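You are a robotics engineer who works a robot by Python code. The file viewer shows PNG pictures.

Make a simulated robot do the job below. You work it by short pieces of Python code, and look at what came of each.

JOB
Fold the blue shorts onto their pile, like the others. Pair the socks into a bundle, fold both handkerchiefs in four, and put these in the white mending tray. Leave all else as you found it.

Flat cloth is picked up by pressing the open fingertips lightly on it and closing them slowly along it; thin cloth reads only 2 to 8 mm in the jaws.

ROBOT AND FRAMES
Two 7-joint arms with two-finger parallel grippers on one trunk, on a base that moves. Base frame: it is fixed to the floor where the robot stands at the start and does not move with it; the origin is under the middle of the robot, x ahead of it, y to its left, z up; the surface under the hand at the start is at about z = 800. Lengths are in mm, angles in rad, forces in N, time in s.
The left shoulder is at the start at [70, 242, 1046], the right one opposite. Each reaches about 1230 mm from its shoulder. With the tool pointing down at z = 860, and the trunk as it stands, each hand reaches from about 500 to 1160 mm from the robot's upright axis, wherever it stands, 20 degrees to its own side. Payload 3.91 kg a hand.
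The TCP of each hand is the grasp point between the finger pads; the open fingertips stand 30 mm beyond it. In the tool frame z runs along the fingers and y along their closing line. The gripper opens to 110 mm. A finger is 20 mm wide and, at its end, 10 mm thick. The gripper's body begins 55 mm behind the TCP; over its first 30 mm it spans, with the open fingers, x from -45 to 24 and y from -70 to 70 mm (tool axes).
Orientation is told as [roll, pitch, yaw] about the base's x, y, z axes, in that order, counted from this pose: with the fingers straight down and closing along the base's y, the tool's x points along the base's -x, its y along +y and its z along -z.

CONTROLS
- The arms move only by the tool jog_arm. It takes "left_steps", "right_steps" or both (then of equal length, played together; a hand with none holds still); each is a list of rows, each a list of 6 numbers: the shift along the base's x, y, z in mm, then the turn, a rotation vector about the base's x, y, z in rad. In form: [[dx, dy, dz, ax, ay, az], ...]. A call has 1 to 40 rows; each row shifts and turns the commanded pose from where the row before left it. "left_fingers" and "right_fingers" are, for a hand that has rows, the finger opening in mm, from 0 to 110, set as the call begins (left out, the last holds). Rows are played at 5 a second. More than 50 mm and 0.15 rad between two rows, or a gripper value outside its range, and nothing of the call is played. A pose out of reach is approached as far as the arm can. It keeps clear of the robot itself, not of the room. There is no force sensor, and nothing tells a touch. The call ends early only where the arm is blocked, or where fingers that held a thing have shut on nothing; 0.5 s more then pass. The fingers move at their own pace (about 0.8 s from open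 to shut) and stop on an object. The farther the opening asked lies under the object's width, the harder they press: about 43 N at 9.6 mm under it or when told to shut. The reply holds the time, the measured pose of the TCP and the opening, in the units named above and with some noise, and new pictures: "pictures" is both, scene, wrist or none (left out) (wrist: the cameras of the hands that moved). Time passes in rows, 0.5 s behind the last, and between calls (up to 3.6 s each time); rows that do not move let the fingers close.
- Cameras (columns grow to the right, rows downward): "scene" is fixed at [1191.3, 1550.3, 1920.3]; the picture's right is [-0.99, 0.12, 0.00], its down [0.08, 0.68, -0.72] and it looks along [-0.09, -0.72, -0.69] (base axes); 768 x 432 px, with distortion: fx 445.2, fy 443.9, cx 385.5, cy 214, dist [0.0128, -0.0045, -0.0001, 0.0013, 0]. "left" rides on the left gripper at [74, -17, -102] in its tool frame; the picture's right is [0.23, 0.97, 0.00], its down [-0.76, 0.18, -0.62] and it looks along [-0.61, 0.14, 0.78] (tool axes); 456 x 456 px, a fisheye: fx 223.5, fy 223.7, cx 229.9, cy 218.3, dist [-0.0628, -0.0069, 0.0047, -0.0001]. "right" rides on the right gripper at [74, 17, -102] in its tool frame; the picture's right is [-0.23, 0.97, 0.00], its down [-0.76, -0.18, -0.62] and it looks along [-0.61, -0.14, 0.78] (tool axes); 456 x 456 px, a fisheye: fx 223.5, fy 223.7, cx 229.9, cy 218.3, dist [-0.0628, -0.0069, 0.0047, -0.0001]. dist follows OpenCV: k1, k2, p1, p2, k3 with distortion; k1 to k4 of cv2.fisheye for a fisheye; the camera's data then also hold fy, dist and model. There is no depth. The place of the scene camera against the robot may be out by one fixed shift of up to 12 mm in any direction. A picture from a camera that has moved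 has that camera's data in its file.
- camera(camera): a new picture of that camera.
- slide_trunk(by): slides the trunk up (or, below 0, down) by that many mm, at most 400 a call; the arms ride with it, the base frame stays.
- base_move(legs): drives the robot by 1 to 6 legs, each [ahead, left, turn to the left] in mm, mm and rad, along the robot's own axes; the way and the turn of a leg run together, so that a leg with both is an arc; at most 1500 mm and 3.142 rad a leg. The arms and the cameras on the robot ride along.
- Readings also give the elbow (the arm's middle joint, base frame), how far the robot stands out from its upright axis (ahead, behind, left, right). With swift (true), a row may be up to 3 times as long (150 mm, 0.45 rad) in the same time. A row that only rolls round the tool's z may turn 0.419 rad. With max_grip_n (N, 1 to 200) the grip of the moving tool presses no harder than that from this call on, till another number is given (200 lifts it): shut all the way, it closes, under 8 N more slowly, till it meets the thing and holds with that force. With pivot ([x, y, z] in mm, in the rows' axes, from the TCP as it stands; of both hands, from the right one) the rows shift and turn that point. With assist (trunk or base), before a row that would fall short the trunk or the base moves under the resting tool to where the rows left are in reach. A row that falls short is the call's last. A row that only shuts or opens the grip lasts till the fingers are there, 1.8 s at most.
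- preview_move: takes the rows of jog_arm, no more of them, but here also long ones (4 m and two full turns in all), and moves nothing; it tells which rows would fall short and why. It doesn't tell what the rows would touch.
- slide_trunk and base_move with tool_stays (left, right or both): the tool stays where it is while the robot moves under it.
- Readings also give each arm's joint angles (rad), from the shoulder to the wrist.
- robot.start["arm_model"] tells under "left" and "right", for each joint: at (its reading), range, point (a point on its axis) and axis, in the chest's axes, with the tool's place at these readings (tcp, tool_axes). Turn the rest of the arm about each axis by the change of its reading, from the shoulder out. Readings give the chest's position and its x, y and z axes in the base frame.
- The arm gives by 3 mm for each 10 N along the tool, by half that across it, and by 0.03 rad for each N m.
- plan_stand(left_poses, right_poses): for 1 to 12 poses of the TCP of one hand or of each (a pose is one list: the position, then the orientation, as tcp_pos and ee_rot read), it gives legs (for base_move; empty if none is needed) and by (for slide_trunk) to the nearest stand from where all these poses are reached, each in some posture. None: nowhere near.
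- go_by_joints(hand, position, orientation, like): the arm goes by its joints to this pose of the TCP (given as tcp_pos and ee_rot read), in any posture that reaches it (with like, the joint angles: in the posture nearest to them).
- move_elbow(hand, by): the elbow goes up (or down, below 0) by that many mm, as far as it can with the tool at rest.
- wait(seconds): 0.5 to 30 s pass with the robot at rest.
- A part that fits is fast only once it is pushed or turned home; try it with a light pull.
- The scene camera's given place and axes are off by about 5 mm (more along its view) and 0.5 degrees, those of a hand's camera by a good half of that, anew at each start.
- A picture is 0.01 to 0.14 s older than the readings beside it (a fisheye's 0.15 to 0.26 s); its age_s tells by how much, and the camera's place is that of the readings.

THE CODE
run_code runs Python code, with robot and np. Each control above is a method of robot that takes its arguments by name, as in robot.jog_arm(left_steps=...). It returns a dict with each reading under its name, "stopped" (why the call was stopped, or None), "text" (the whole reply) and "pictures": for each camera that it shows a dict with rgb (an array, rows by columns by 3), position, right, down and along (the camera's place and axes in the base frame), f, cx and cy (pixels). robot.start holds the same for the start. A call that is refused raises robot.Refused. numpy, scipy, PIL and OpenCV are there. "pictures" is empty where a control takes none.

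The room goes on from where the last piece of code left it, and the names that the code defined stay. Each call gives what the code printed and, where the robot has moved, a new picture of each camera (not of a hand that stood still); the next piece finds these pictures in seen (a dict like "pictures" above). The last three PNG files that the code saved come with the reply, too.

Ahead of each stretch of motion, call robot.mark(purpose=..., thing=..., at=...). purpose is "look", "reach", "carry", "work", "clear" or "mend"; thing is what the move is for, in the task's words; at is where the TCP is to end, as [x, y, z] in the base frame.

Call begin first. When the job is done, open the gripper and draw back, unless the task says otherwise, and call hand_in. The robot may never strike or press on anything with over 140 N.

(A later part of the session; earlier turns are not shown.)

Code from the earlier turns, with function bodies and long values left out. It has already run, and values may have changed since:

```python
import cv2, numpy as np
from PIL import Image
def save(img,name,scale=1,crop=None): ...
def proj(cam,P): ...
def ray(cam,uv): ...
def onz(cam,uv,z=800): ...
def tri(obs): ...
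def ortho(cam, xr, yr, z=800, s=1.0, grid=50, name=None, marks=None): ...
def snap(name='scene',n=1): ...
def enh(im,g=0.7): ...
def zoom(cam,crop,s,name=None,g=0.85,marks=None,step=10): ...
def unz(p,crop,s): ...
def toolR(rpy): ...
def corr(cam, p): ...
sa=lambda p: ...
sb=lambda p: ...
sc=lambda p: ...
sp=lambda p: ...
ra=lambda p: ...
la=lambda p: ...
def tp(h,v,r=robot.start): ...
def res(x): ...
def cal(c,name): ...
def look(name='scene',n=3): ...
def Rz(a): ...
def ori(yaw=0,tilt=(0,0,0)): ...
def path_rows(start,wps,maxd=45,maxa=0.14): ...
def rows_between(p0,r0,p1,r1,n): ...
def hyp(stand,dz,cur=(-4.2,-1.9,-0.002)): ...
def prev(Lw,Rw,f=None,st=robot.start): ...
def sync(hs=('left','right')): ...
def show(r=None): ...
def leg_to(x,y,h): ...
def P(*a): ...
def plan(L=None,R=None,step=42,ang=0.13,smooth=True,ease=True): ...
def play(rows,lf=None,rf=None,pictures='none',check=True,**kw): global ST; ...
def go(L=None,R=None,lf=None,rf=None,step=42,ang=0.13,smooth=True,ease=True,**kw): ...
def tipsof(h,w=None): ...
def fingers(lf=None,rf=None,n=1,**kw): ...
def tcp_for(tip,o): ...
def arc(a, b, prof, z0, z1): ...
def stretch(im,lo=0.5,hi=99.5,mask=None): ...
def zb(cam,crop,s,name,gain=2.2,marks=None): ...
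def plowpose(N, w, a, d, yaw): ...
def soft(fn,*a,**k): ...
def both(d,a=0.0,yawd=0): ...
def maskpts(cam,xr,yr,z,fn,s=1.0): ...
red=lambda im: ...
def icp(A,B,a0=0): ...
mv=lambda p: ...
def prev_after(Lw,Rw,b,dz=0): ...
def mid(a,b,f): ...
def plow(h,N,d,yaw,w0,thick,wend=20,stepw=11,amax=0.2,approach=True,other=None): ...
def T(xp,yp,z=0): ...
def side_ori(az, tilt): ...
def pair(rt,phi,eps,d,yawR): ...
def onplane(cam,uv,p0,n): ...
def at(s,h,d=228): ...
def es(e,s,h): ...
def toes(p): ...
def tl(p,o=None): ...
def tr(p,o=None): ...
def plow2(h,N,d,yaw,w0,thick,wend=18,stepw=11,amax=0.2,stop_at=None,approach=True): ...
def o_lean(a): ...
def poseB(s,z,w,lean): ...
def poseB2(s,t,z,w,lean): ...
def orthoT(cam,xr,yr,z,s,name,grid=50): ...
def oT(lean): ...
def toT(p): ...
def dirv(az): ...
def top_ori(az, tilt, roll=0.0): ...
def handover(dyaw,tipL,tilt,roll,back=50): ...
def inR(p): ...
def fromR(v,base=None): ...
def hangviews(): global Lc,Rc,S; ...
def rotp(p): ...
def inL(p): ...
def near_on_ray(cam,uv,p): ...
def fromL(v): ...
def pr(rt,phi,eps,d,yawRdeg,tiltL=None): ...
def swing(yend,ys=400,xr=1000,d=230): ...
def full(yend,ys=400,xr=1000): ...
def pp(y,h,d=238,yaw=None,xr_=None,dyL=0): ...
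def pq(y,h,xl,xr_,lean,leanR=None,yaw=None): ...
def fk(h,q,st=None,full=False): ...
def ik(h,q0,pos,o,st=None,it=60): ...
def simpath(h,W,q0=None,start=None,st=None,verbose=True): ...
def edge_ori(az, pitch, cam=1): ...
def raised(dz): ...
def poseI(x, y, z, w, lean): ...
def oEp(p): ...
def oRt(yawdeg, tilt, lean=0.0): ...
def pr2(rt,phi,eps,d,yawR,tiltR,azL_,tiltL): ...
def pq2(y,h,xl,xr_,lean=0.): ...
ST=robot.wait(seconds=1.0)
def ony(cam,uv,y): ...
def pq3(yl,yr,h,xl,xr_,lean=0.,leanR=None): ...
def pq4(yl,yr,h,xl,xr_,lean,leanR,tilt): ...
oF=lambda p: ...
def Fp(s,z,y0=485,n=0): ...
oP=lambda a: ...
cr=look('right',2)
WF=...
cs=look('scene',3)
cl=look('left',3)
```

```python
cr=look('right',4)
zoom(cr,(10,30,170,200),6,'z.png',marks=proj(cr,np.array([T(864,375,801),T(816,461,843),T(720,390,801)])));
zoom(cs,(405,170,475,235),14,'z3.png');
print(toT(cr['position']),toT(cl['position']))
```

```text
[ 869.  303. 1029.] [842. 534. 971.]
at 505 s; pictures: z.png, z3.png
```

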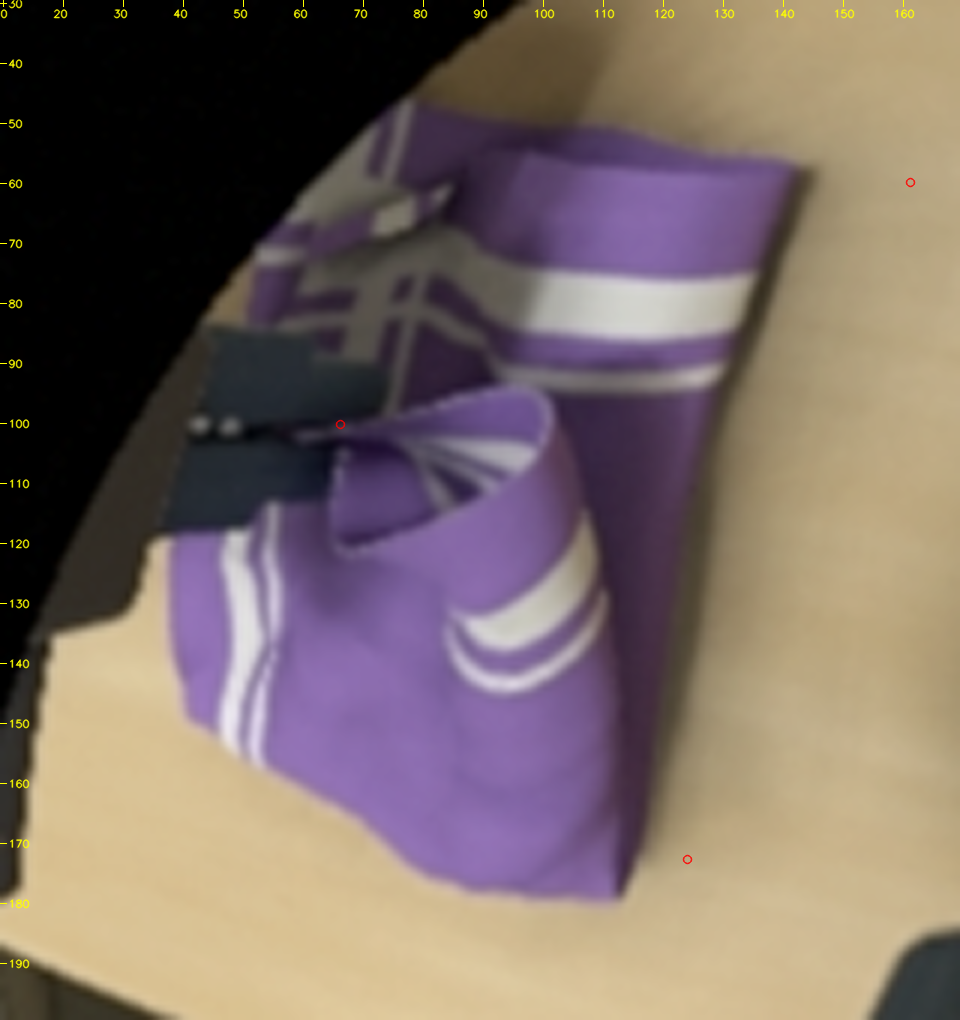

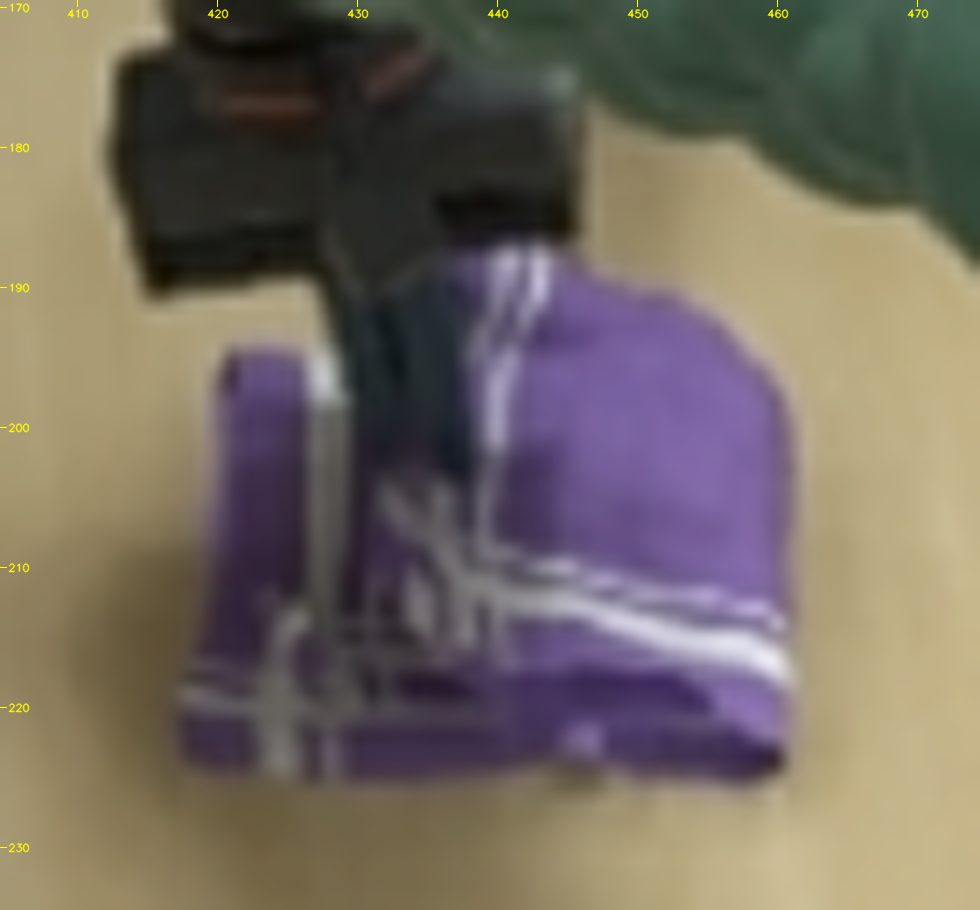

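```python
robot.mark(purpose='work',thing='purple handkerchief',at=tl(Fp(231,813),oF(2.05))[0].tolist())
go(L=[tl(Fp(222,828),oF(1.98)),tl(Fp(231,813),oF(2.05))],step=12,ang=0.07)
show(); print(toT(tp('left',(0,0,30),ST)))
cs=look('scene',3); cl=look('left',3); cr=look('right',3)
zoom(cs,(400,170,475,235),13,'z3.png');
zoom(cr,(10,20,170,200),5,'z.png');
orthoT(cl,(640,960),(350,620),804,3,'o1.png',grid=25)
```

```text
left [904.0, 362.0, 840.6] [-0.473, 0.0, -1.801] w 2.0 cmd [903.8 361.2 839.6] q [ 1.24  0.92 -1.84  1.79  1.59 -1.42 -0.77] elb [762.0, 728.0, 1249.9]
right [825.1, 192.4, 931.5] [-0.005, -0.005, -2.674] w 70.4 cmd [825.3 193.  930. ] q [ 1.39  0.26 -1.89  1.94 -1.87  1.3   1.12] elb [786.0, -289.0, 1270.0]
t 507.2 base [260.7, 152.4, -0.164] chest [272.9, 152.5, 1374.5]
[847. 458. 814.]
at 507 s; pictures: scene, left, z3.png, z.png, o1.png
```

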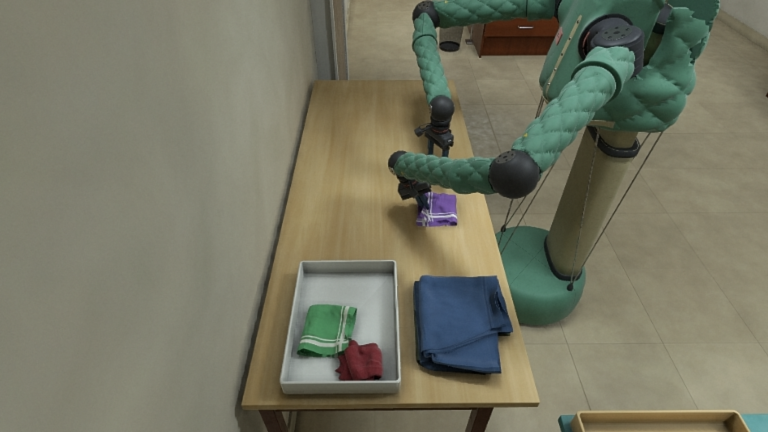

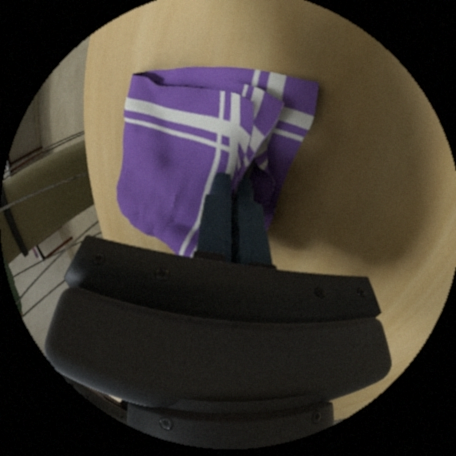

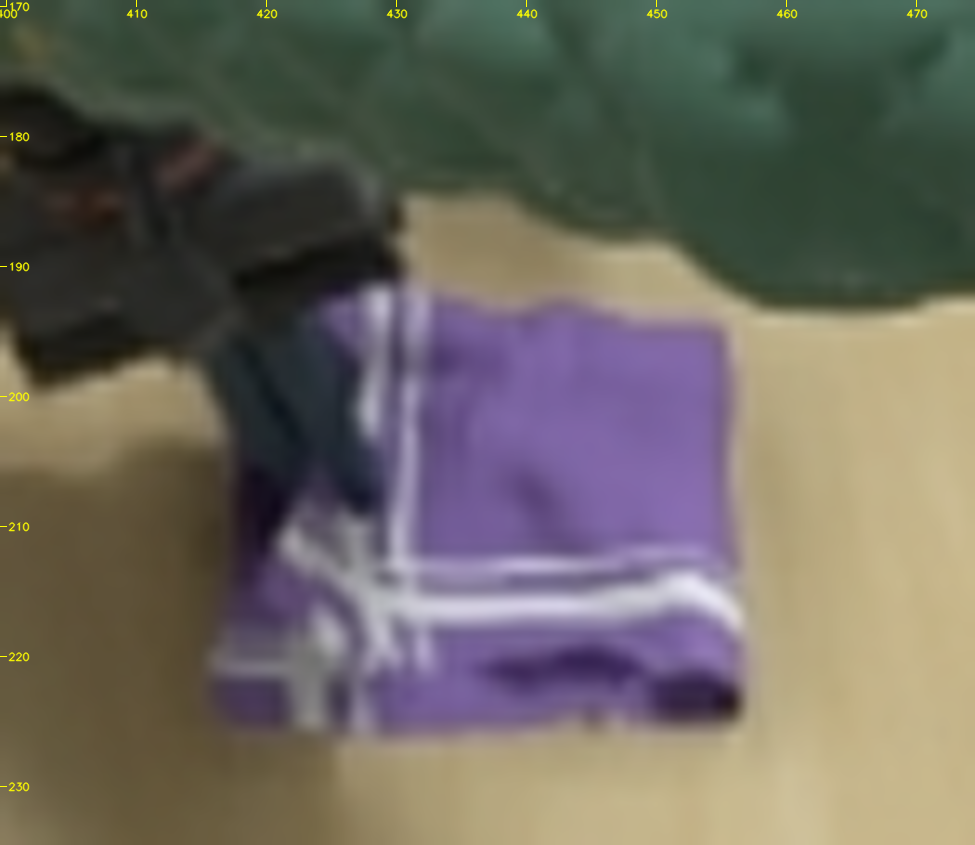

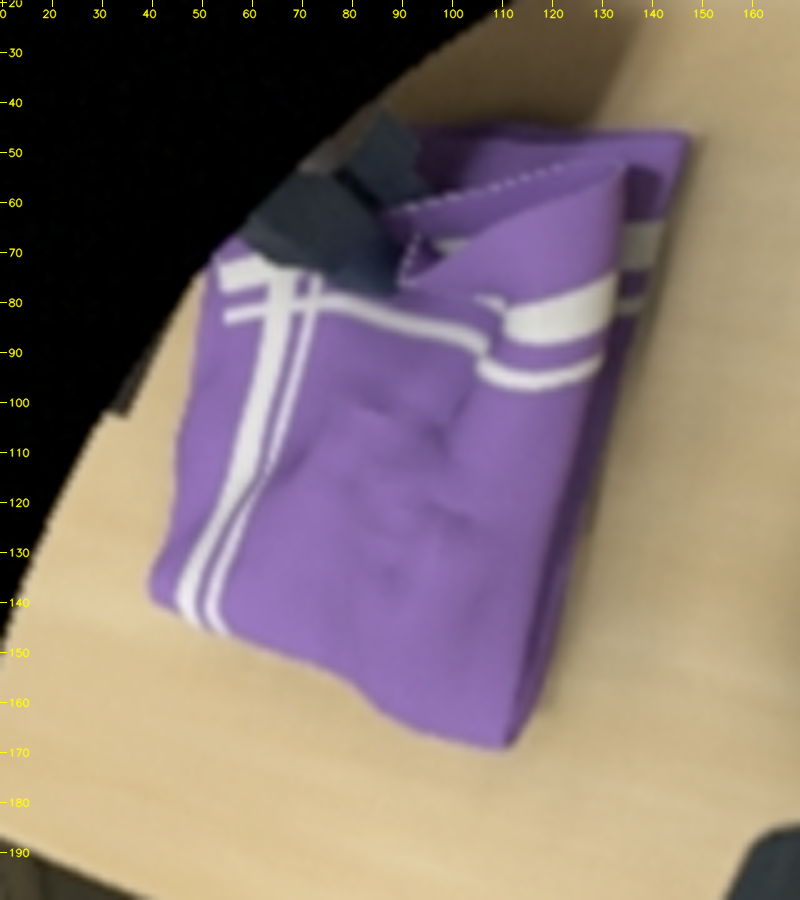

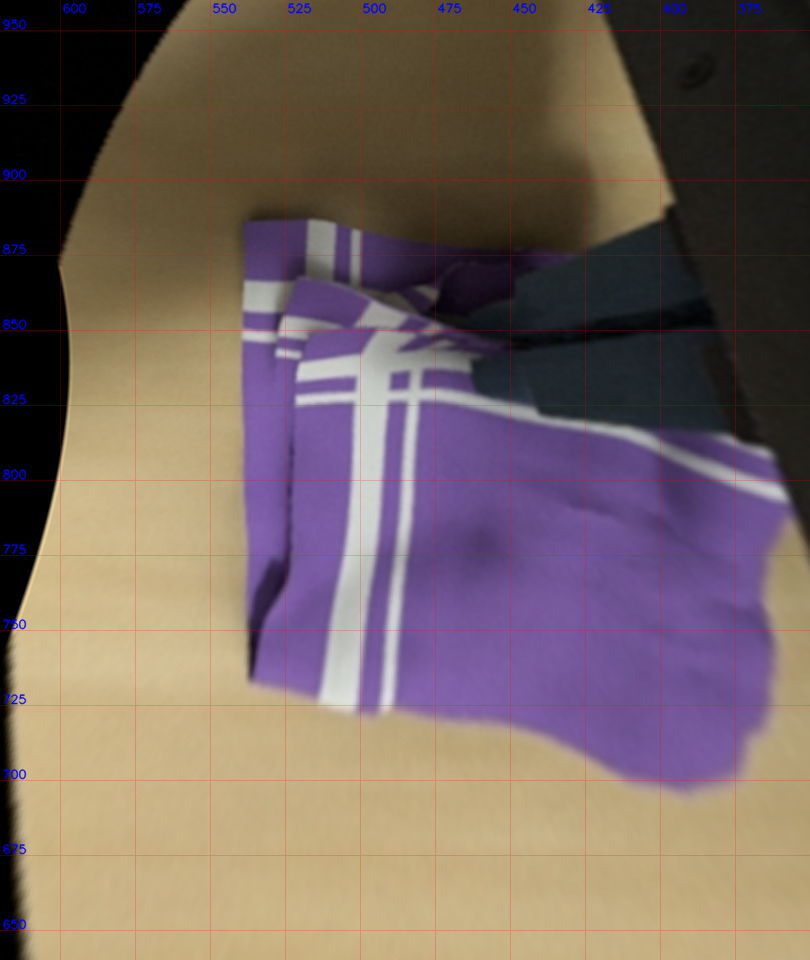

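```python
robot.mark(purpose='clear',thing='purple handkerchief',at=tl(Fp(290,850),oF(1.95))[0].tolist())
go(L=[tl(Fp(237,818,n=2),oF(2.05))],lf=26,step=3.5)
go(L=[tl(Fp(252,822,n=2),oF(2.05)),tl(Fp(280,824,n=2),oF(2.05)),tl(Fp(292,850,n=10),oF(1.95))],step=14)
show(); print(toT(tp('left',(0,0,30),ST)))
cs=look('scene',3); cl=look('left',3); cr=look('right',3)
zoom(cs,(400,170,475,235),13,'z3.png');
zoom(cr,(10,20,170,200),5,'z.png');
orthoT(cl,(640,960),(350,620),806,3,'o1.png',grid=25)
```

```text
left [963.6, 358.8, 879.9] [-0.377, -0.005, -1.801] w 26.2 cmd [962.8 357.9 877.9] q [ 1.29  0.92 -1.8   1.75  1.58 -1.43 -0.81] elb [771.0, 725.0, 1269.0]
right [825.0, 192.3, 931.6] [-0.005, -0.005, -2.674] w 70.4 cmd [825.3 193.  930. ] q [ 1.39  0.26 -1.89  1.94 -1.87  1.3   1.12] elb [786.0, -289.0, 1270.0]
t 509.9 base [260.7, 152.4, -0.166] chest [272.8, 152.6, 1374.3]
[909. 461. 852.]
at 510 s; pictures: scene, left, z3.png, z.png, o1.png
```

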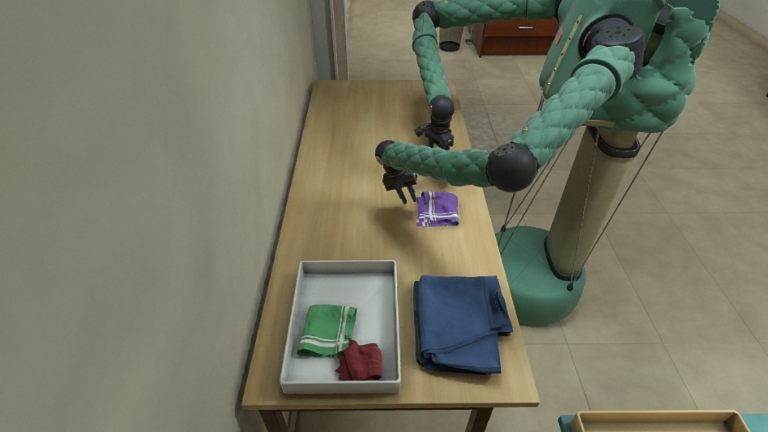

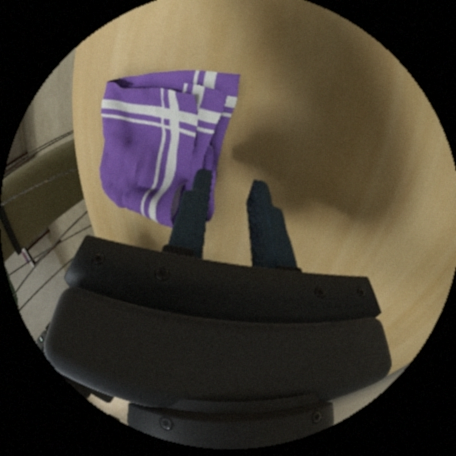

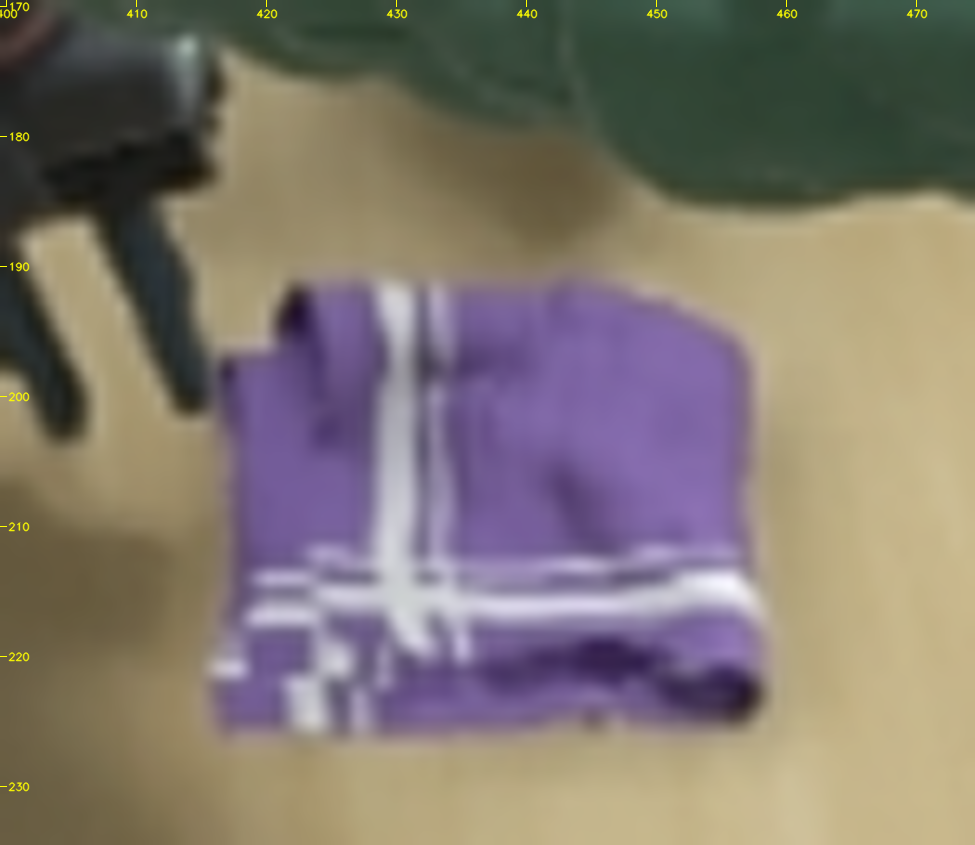

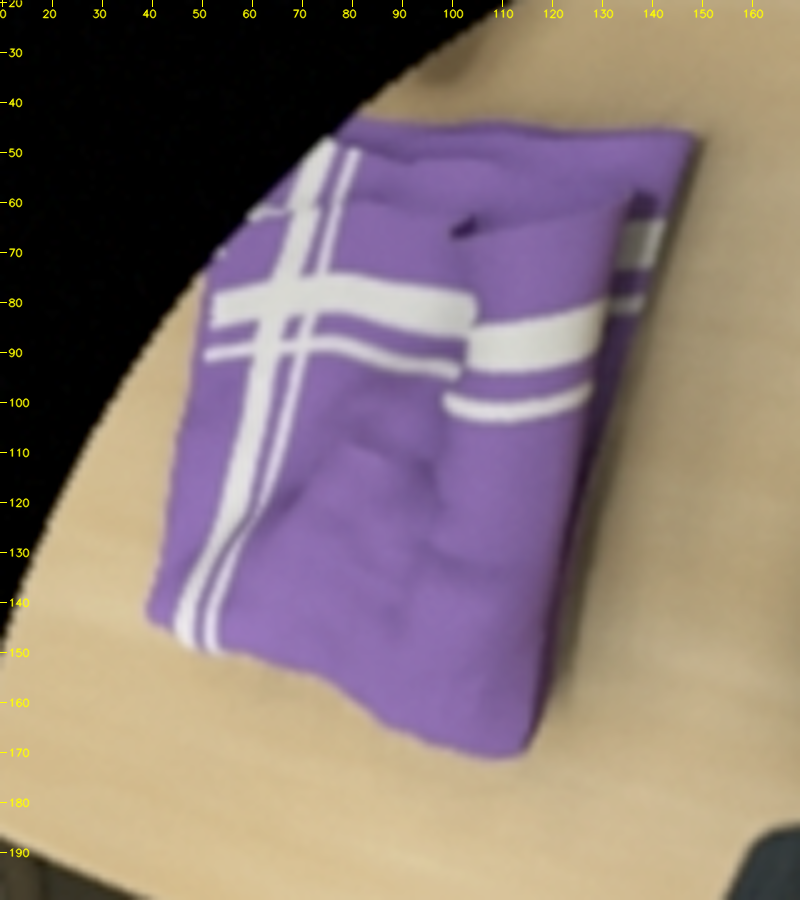

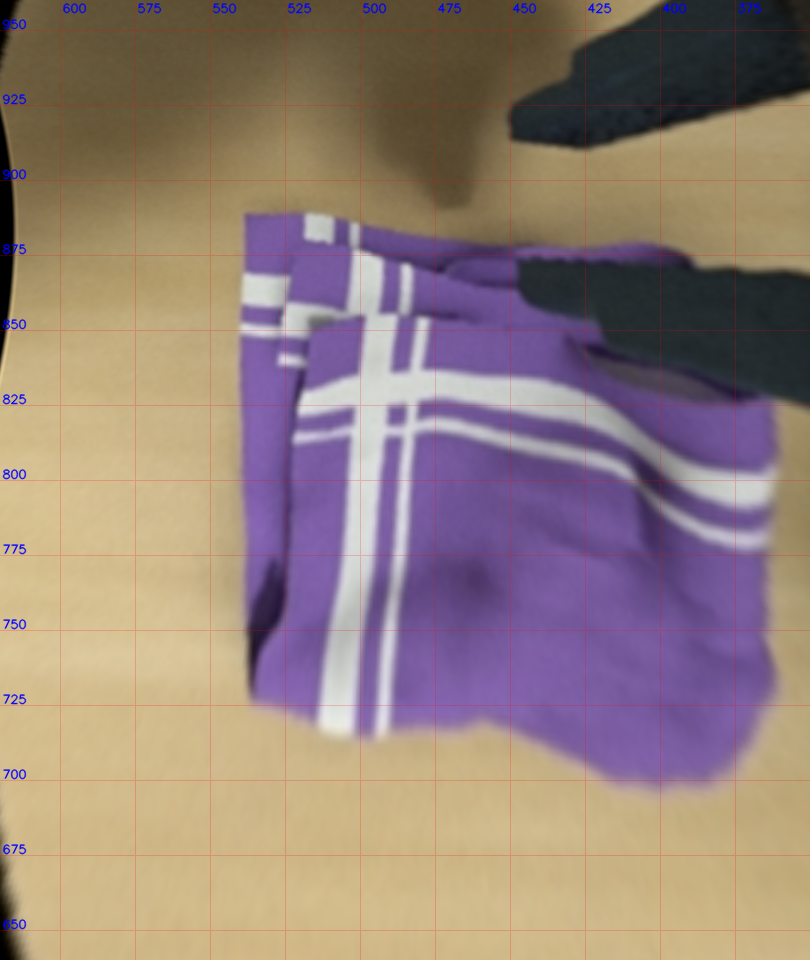

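```python
orthoT(cr,(660,940),(330,600),812,3,'o1.png',grid=25)
orthoT(cs,(940,1310),(700,1180),808,2.2,'o.png',grid=25)
WL=[tl(Fp(215,895,n=15),oF(1.62)),tl(Fp(125,900,n=15),oF(1.15)),tl(Fp(60,878,n=15),oF(0.72)),tl(Fp(-35,850,n=8),oF(0.28)),tl(Fp(-68,813),oF(0.15))]
WR=[tr(T(798,290,900),oP(-0.85)),tr(T(796,305,900),oP(-0.65)),tr(T(792,330,895),oP(-0.45)),tr(T(788,370,885),oP(-0.2)),tr(T(786,392,870),oP(-0.08))]
rows=plan(WL,WR); print(len(rows['left']))
print(robot.preview_move(**{h+'_steps':r.tolist() for h,r in rows.items()})['text'])
simpath('right',WR+[tr(T(786,392,801),oP(-0.08)),tr(T(735,480,801),oP(1.45))]);
```

```text
16
every row is in reach
 q [ 1.4   0.24 -1.9   1.91 -1.86  1.28  0.97] err 0.0 elbowT [ 820. -187. 1271.] wristT [ 798.  290. 1120.]
 q [ 1.41  0.2  -1.91  1.9  -1.85  1.27  0.79] err 0.0 elbowT [ 825. -169. 1278.] wristT [ 796.  305. 1120.]
 q [ 1.42  0.15 -1.93  1.86 -1.84  1.26  0.61] err 0.0 elbowT [ 830. -142. 1279.] wristT [ 792.  330. 1115.]
 q [ 1.41  0.07 -1.94  1.8  -1.82  1.24  0.37] err 0.0 elbowT [ 834.  -98. 1276.] wristT [ 788.  370. 1105.]
 q [ 1.4   0.02 -1.96  1.75 -1.82  1.22  0.26] err 0.0 elbowT [ 834.  -73. 1268.] wristT [ 786.  392. 1090.]
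 q [ 1.32  0.   -2.01  1.67 -1.89  1.17  0.24] err 0.0 elbowT [ 824.  -63. 1227.] wristT [ 786.  392. 1021.]
 q [ 1.39 -0.21 -2.11  1.59 -1.79  1.09 -1.17] err 0.0 elbowT [ 820.   49. 1261.] wristT [ 735.  480. 1021.]
at 510 s; pictures: scene, o1.png, o.png
```

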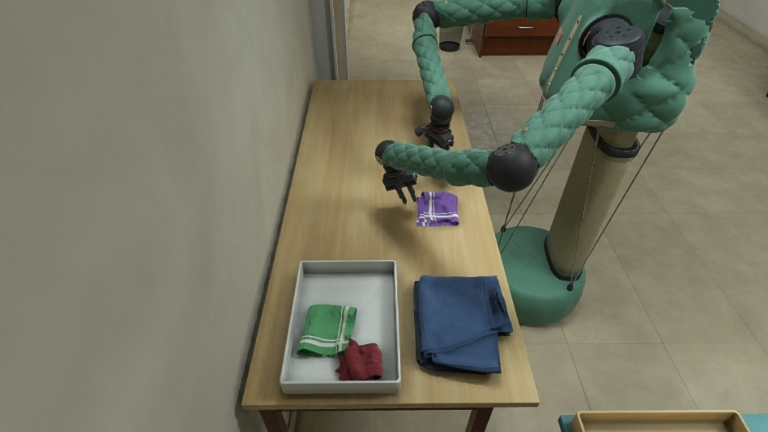

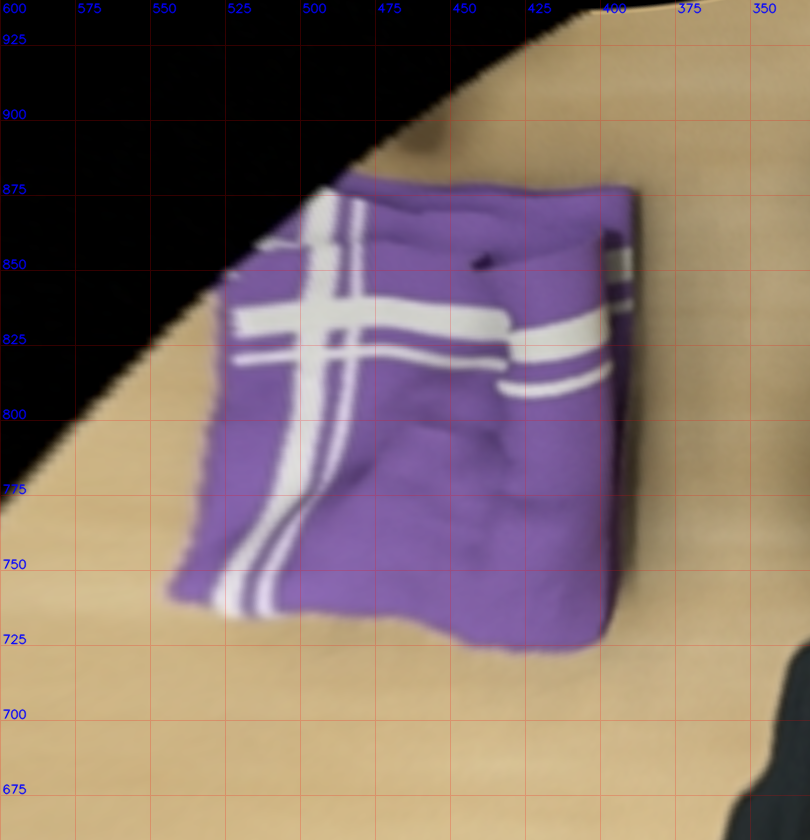

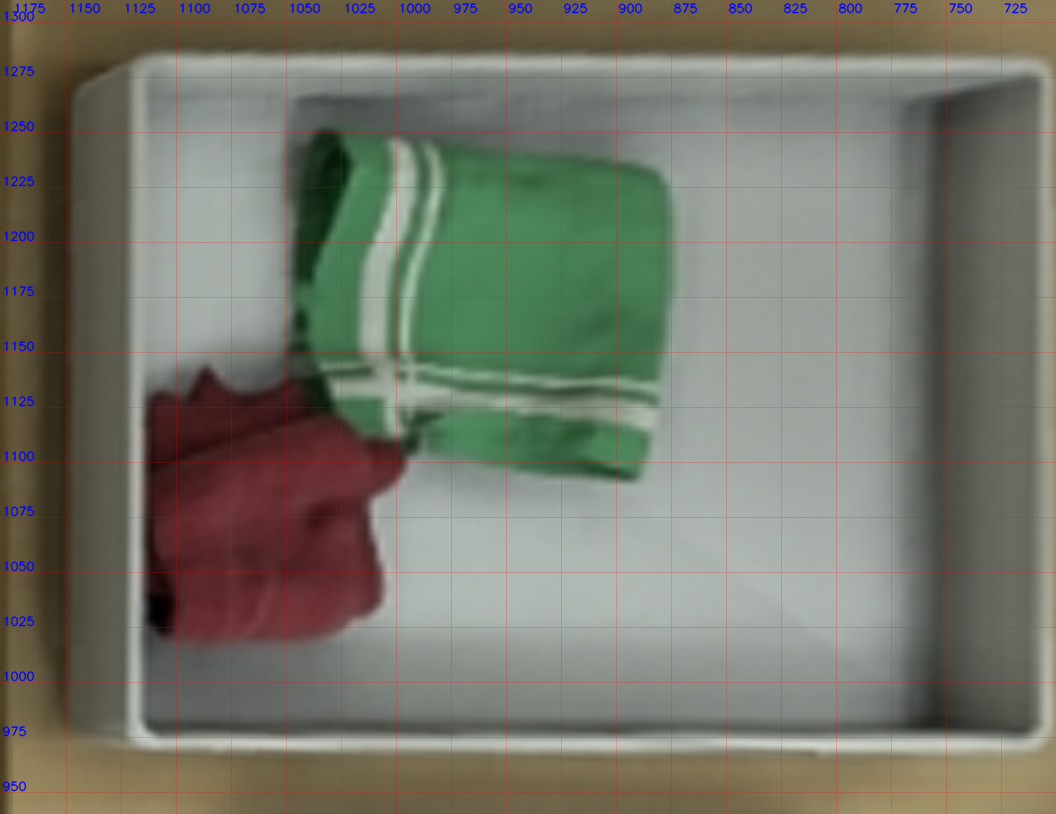

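```python
robot.mark(purpose='reach',thing='purple handkerchief',at=T(790,396,895).tolist())
WR[-1]=tr(T(790,396,865),oP(-0.05))
go(WL,WR,rf=16)
show()
cl=look('left',4); cr=look('right',3)
marks=proj(cl,np.array([T(x,392,z) for x in (735,850) for z in (800,820,840)]))
a=zoom(cl,(190,90,310,290),5,marks=marks); Image.fromarray(np.rot90(a,1).copy()).save('z2.png')
orthoT(cr,(660,940),(330,600),815,3,'o1.png',grid=25)
```

```text
left [570.5, 439.3, 819.6] [1.421, 0.0, -1.801] w 26.2 cmd [570.1 438.3 817.5] q [ 0.48  1.18 -2.13  2.21 -1.41 -1.63  0.59] elb [536.0, 845.0, 1156.0]
right [826.4, 310.5, 895.5] [-0.005, -0.007, -1.723] w 16.0 cmd [827.8 309.4 895. ] q [ 1.4   0.02 -1.96  1.74 -1.82  1.23  0.22] elb [817.0, -160.0, 1268.0]
t 514.2 base [260.7, 152.4, -0.164] chest [269.0, 155.5, 1373.9]
at 514 s; pictures: scene, right, left, z2.png, o1.png
```

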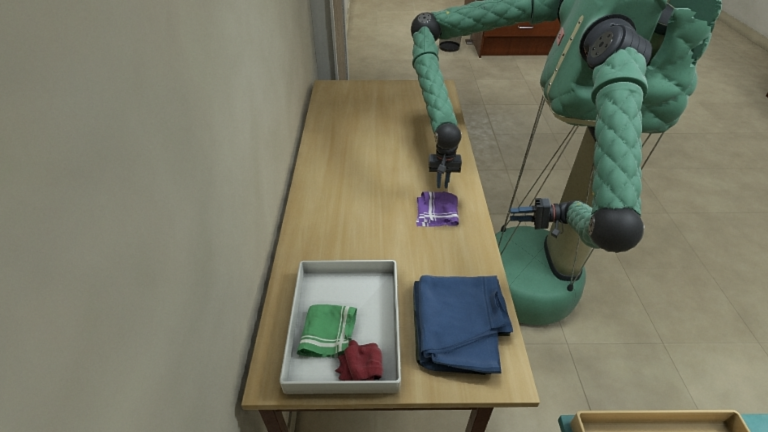

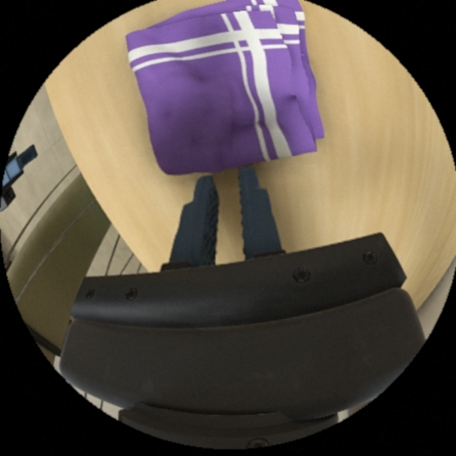

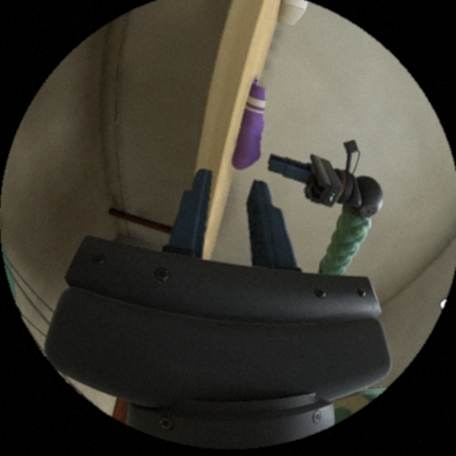

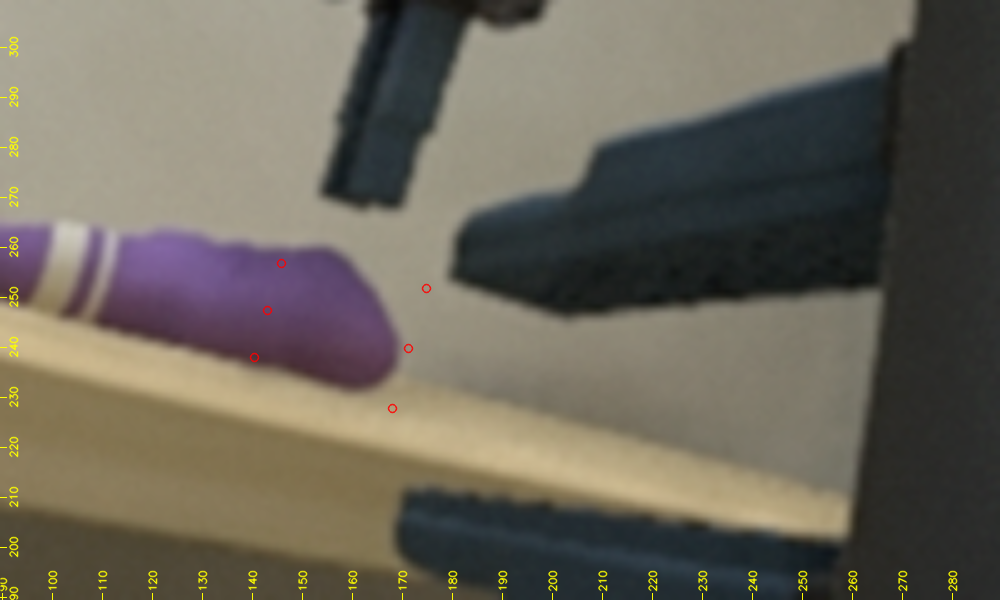

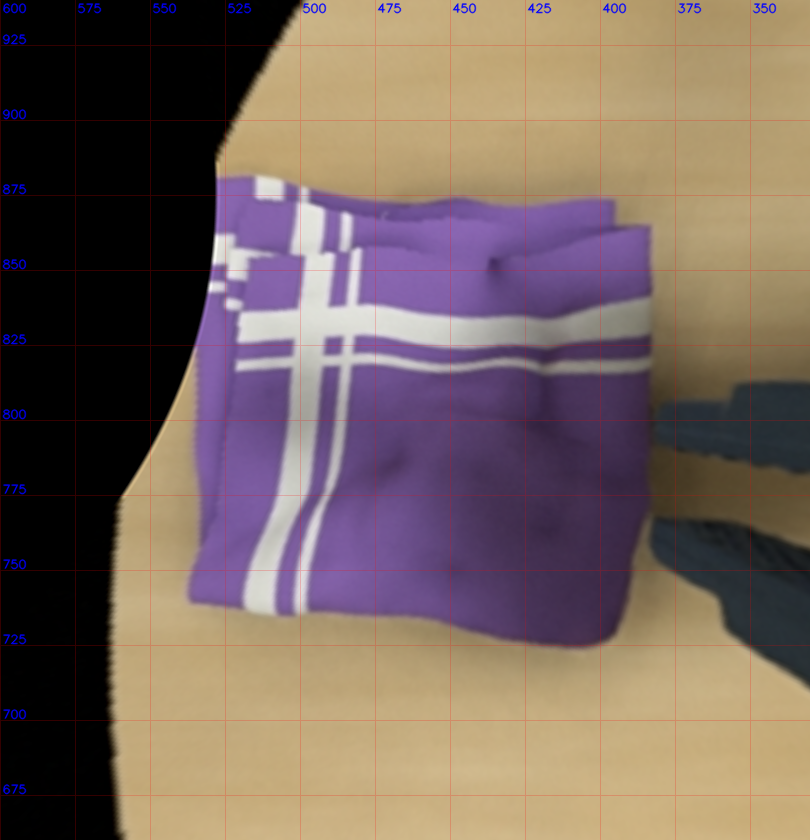

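```python
robot.mark(purpose='work',thing='purple handkerchief',at=T(794,399,832).tolist())
go(R=[tr(T(793,400,835),oP(-0.05)),tr(T(794,399,802.3),oP(-0.05))],step=13)
print(tp('right',(0,0,30),ST), ST['right_tcp_pos'])
cl=look('left',3); cr=look('right',2)
marks=proj(cl,np.array([T(x,392,z) for x in (735,850) for z in (800,820,840)]))
a=zoom(cl,(190,70,310,270),5,marks=marks); Image.fromarray(np.rot90(a,1).copy()).save('z2.png')
orthoT(cr,(660,940),(330,600),810,3,'o1.png',grid=25)
```

```text
[830.82  312.515 803.201] [831.0, 312.7, 833.2]
at 516 s; pictures: scene, right, z2.png, o1.png
```

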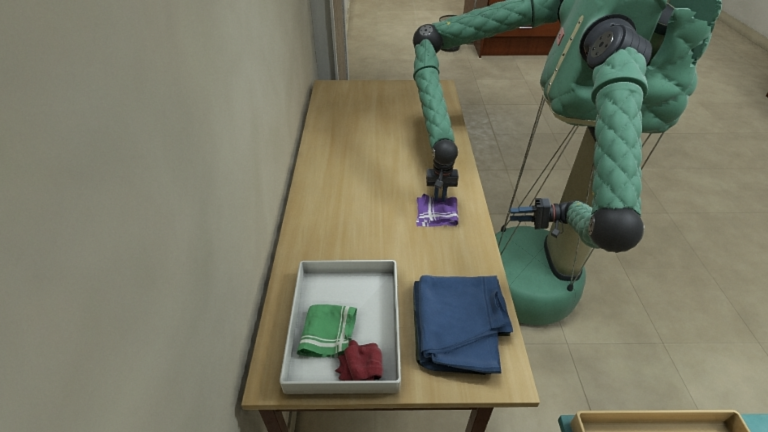

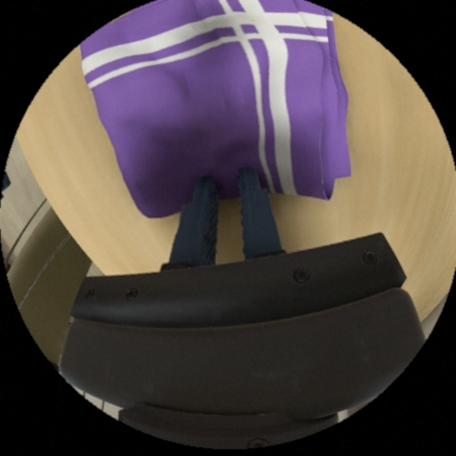

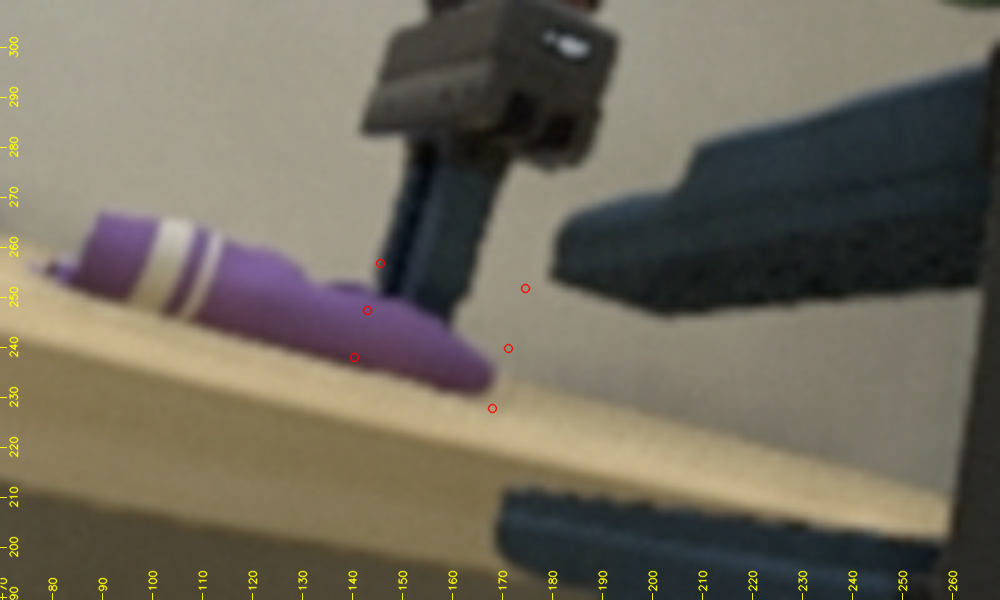

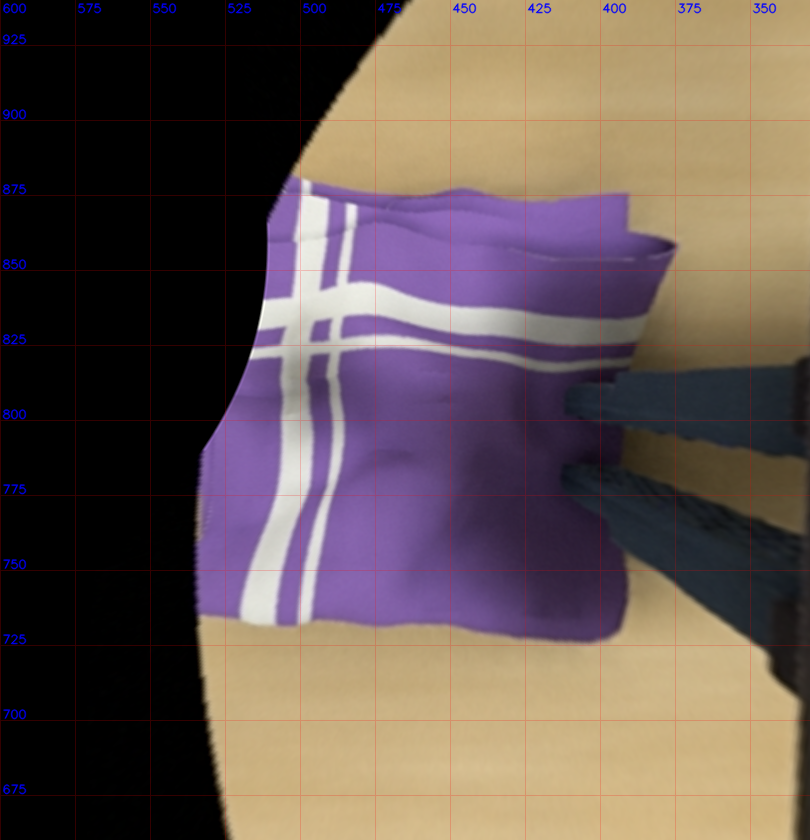

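```python
fingers(rf=100,n=1)
print(tp('right',(0,0,30),ST), ST['right_gripper_width'])
cl=look('left',3); cr=look('right',2)
marks=proj(cl,np.array([T(x,392,z) for x in (735,850) for z in (800,820,840)]))
a=zoom(cl,(190,70,310,270),5,marks=marks); Image.fromarray(np.rot90(a,1).copy()).save('z2.png')
orthoT(cr,(660,940),(330,600),810,3,'o1.png',grid=25)
cs=look('scene',3); zoom(cs,(400,170,475,235),13,'z3.png');
```

```text
[830.432 312.85  803.1  ] 100.0
at 517 s; pictures: scene, right, z2.png, o1.png, z3.png
```

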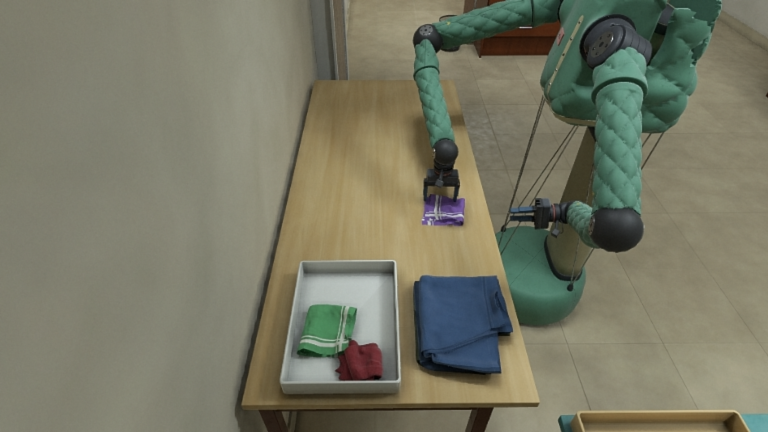

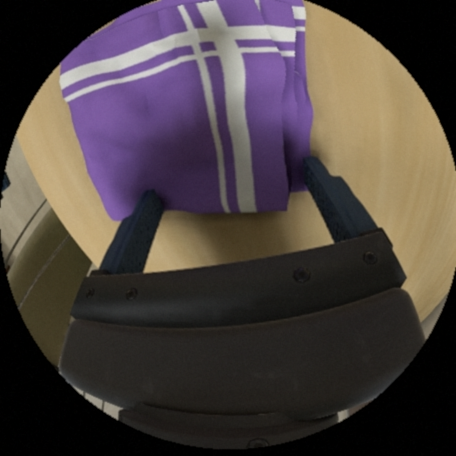

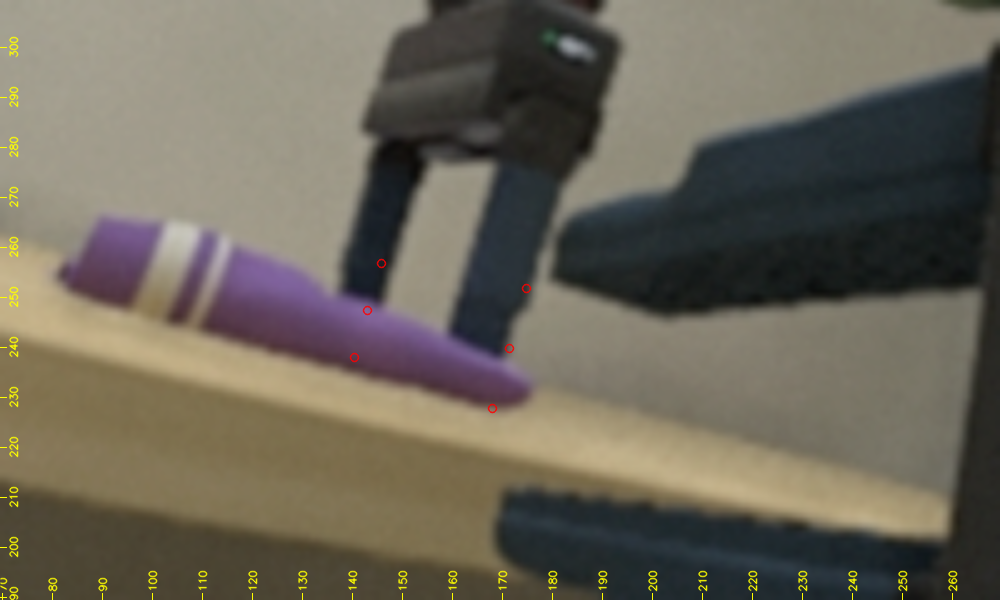

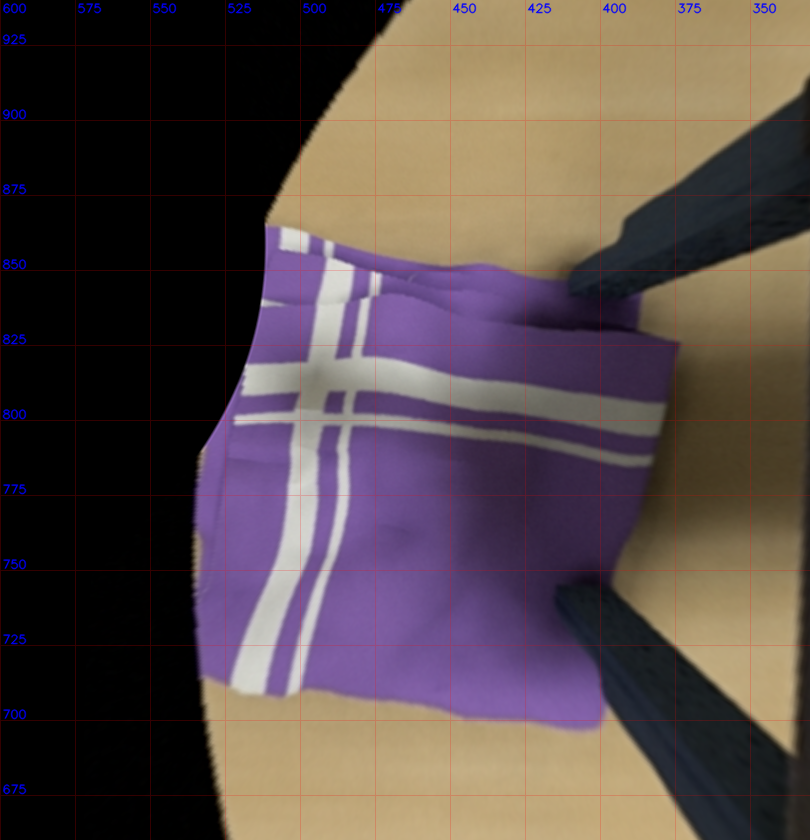

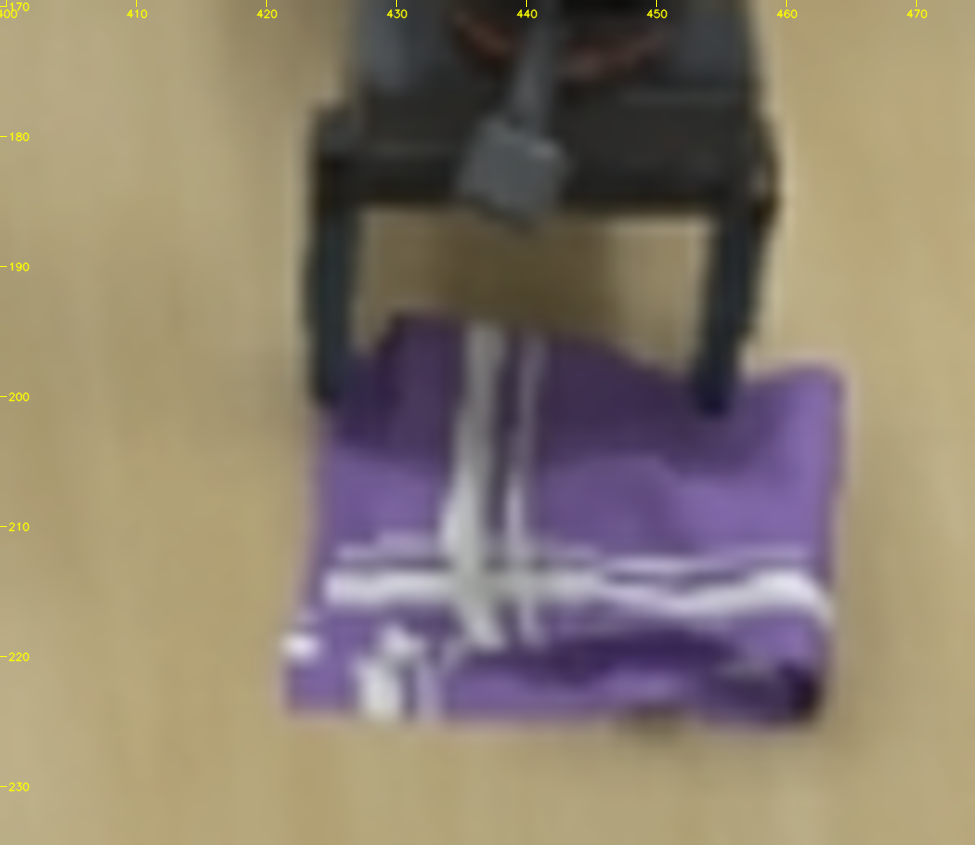

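```python
robot.mark(purpose='reach',thing='purple handkerchief',at=T(772,401,875).tolist())
go(R=[tr(T(794,399,822),oP(-0.05))],step=20)
go(R=[tr(T(785,400,845),oP(-0.06)),tr(T(772,401,848),oP(-0.08))],rf=68,step=16)
cl=look('left',3); cr=look('right',2)
marks=proj(cl,np.array([T(x,392,z) for x in (705,825) for z in (800,820,840)]))
a=zoom(cl,(190,70,310,270),5,marks=marks); Image.fromarray(np.rot90(a,1).copy()).save('z2.png')
orthoT(cr,(660,940),(330,600),812,3,'o1.png',grid=25)
cs=look('scene',3); zoom(cs,(400,170,475,235),13,'z3.png');
```

```text
at 519 s; pictures: scene, right, z2.png, o1.png, z3.png
```

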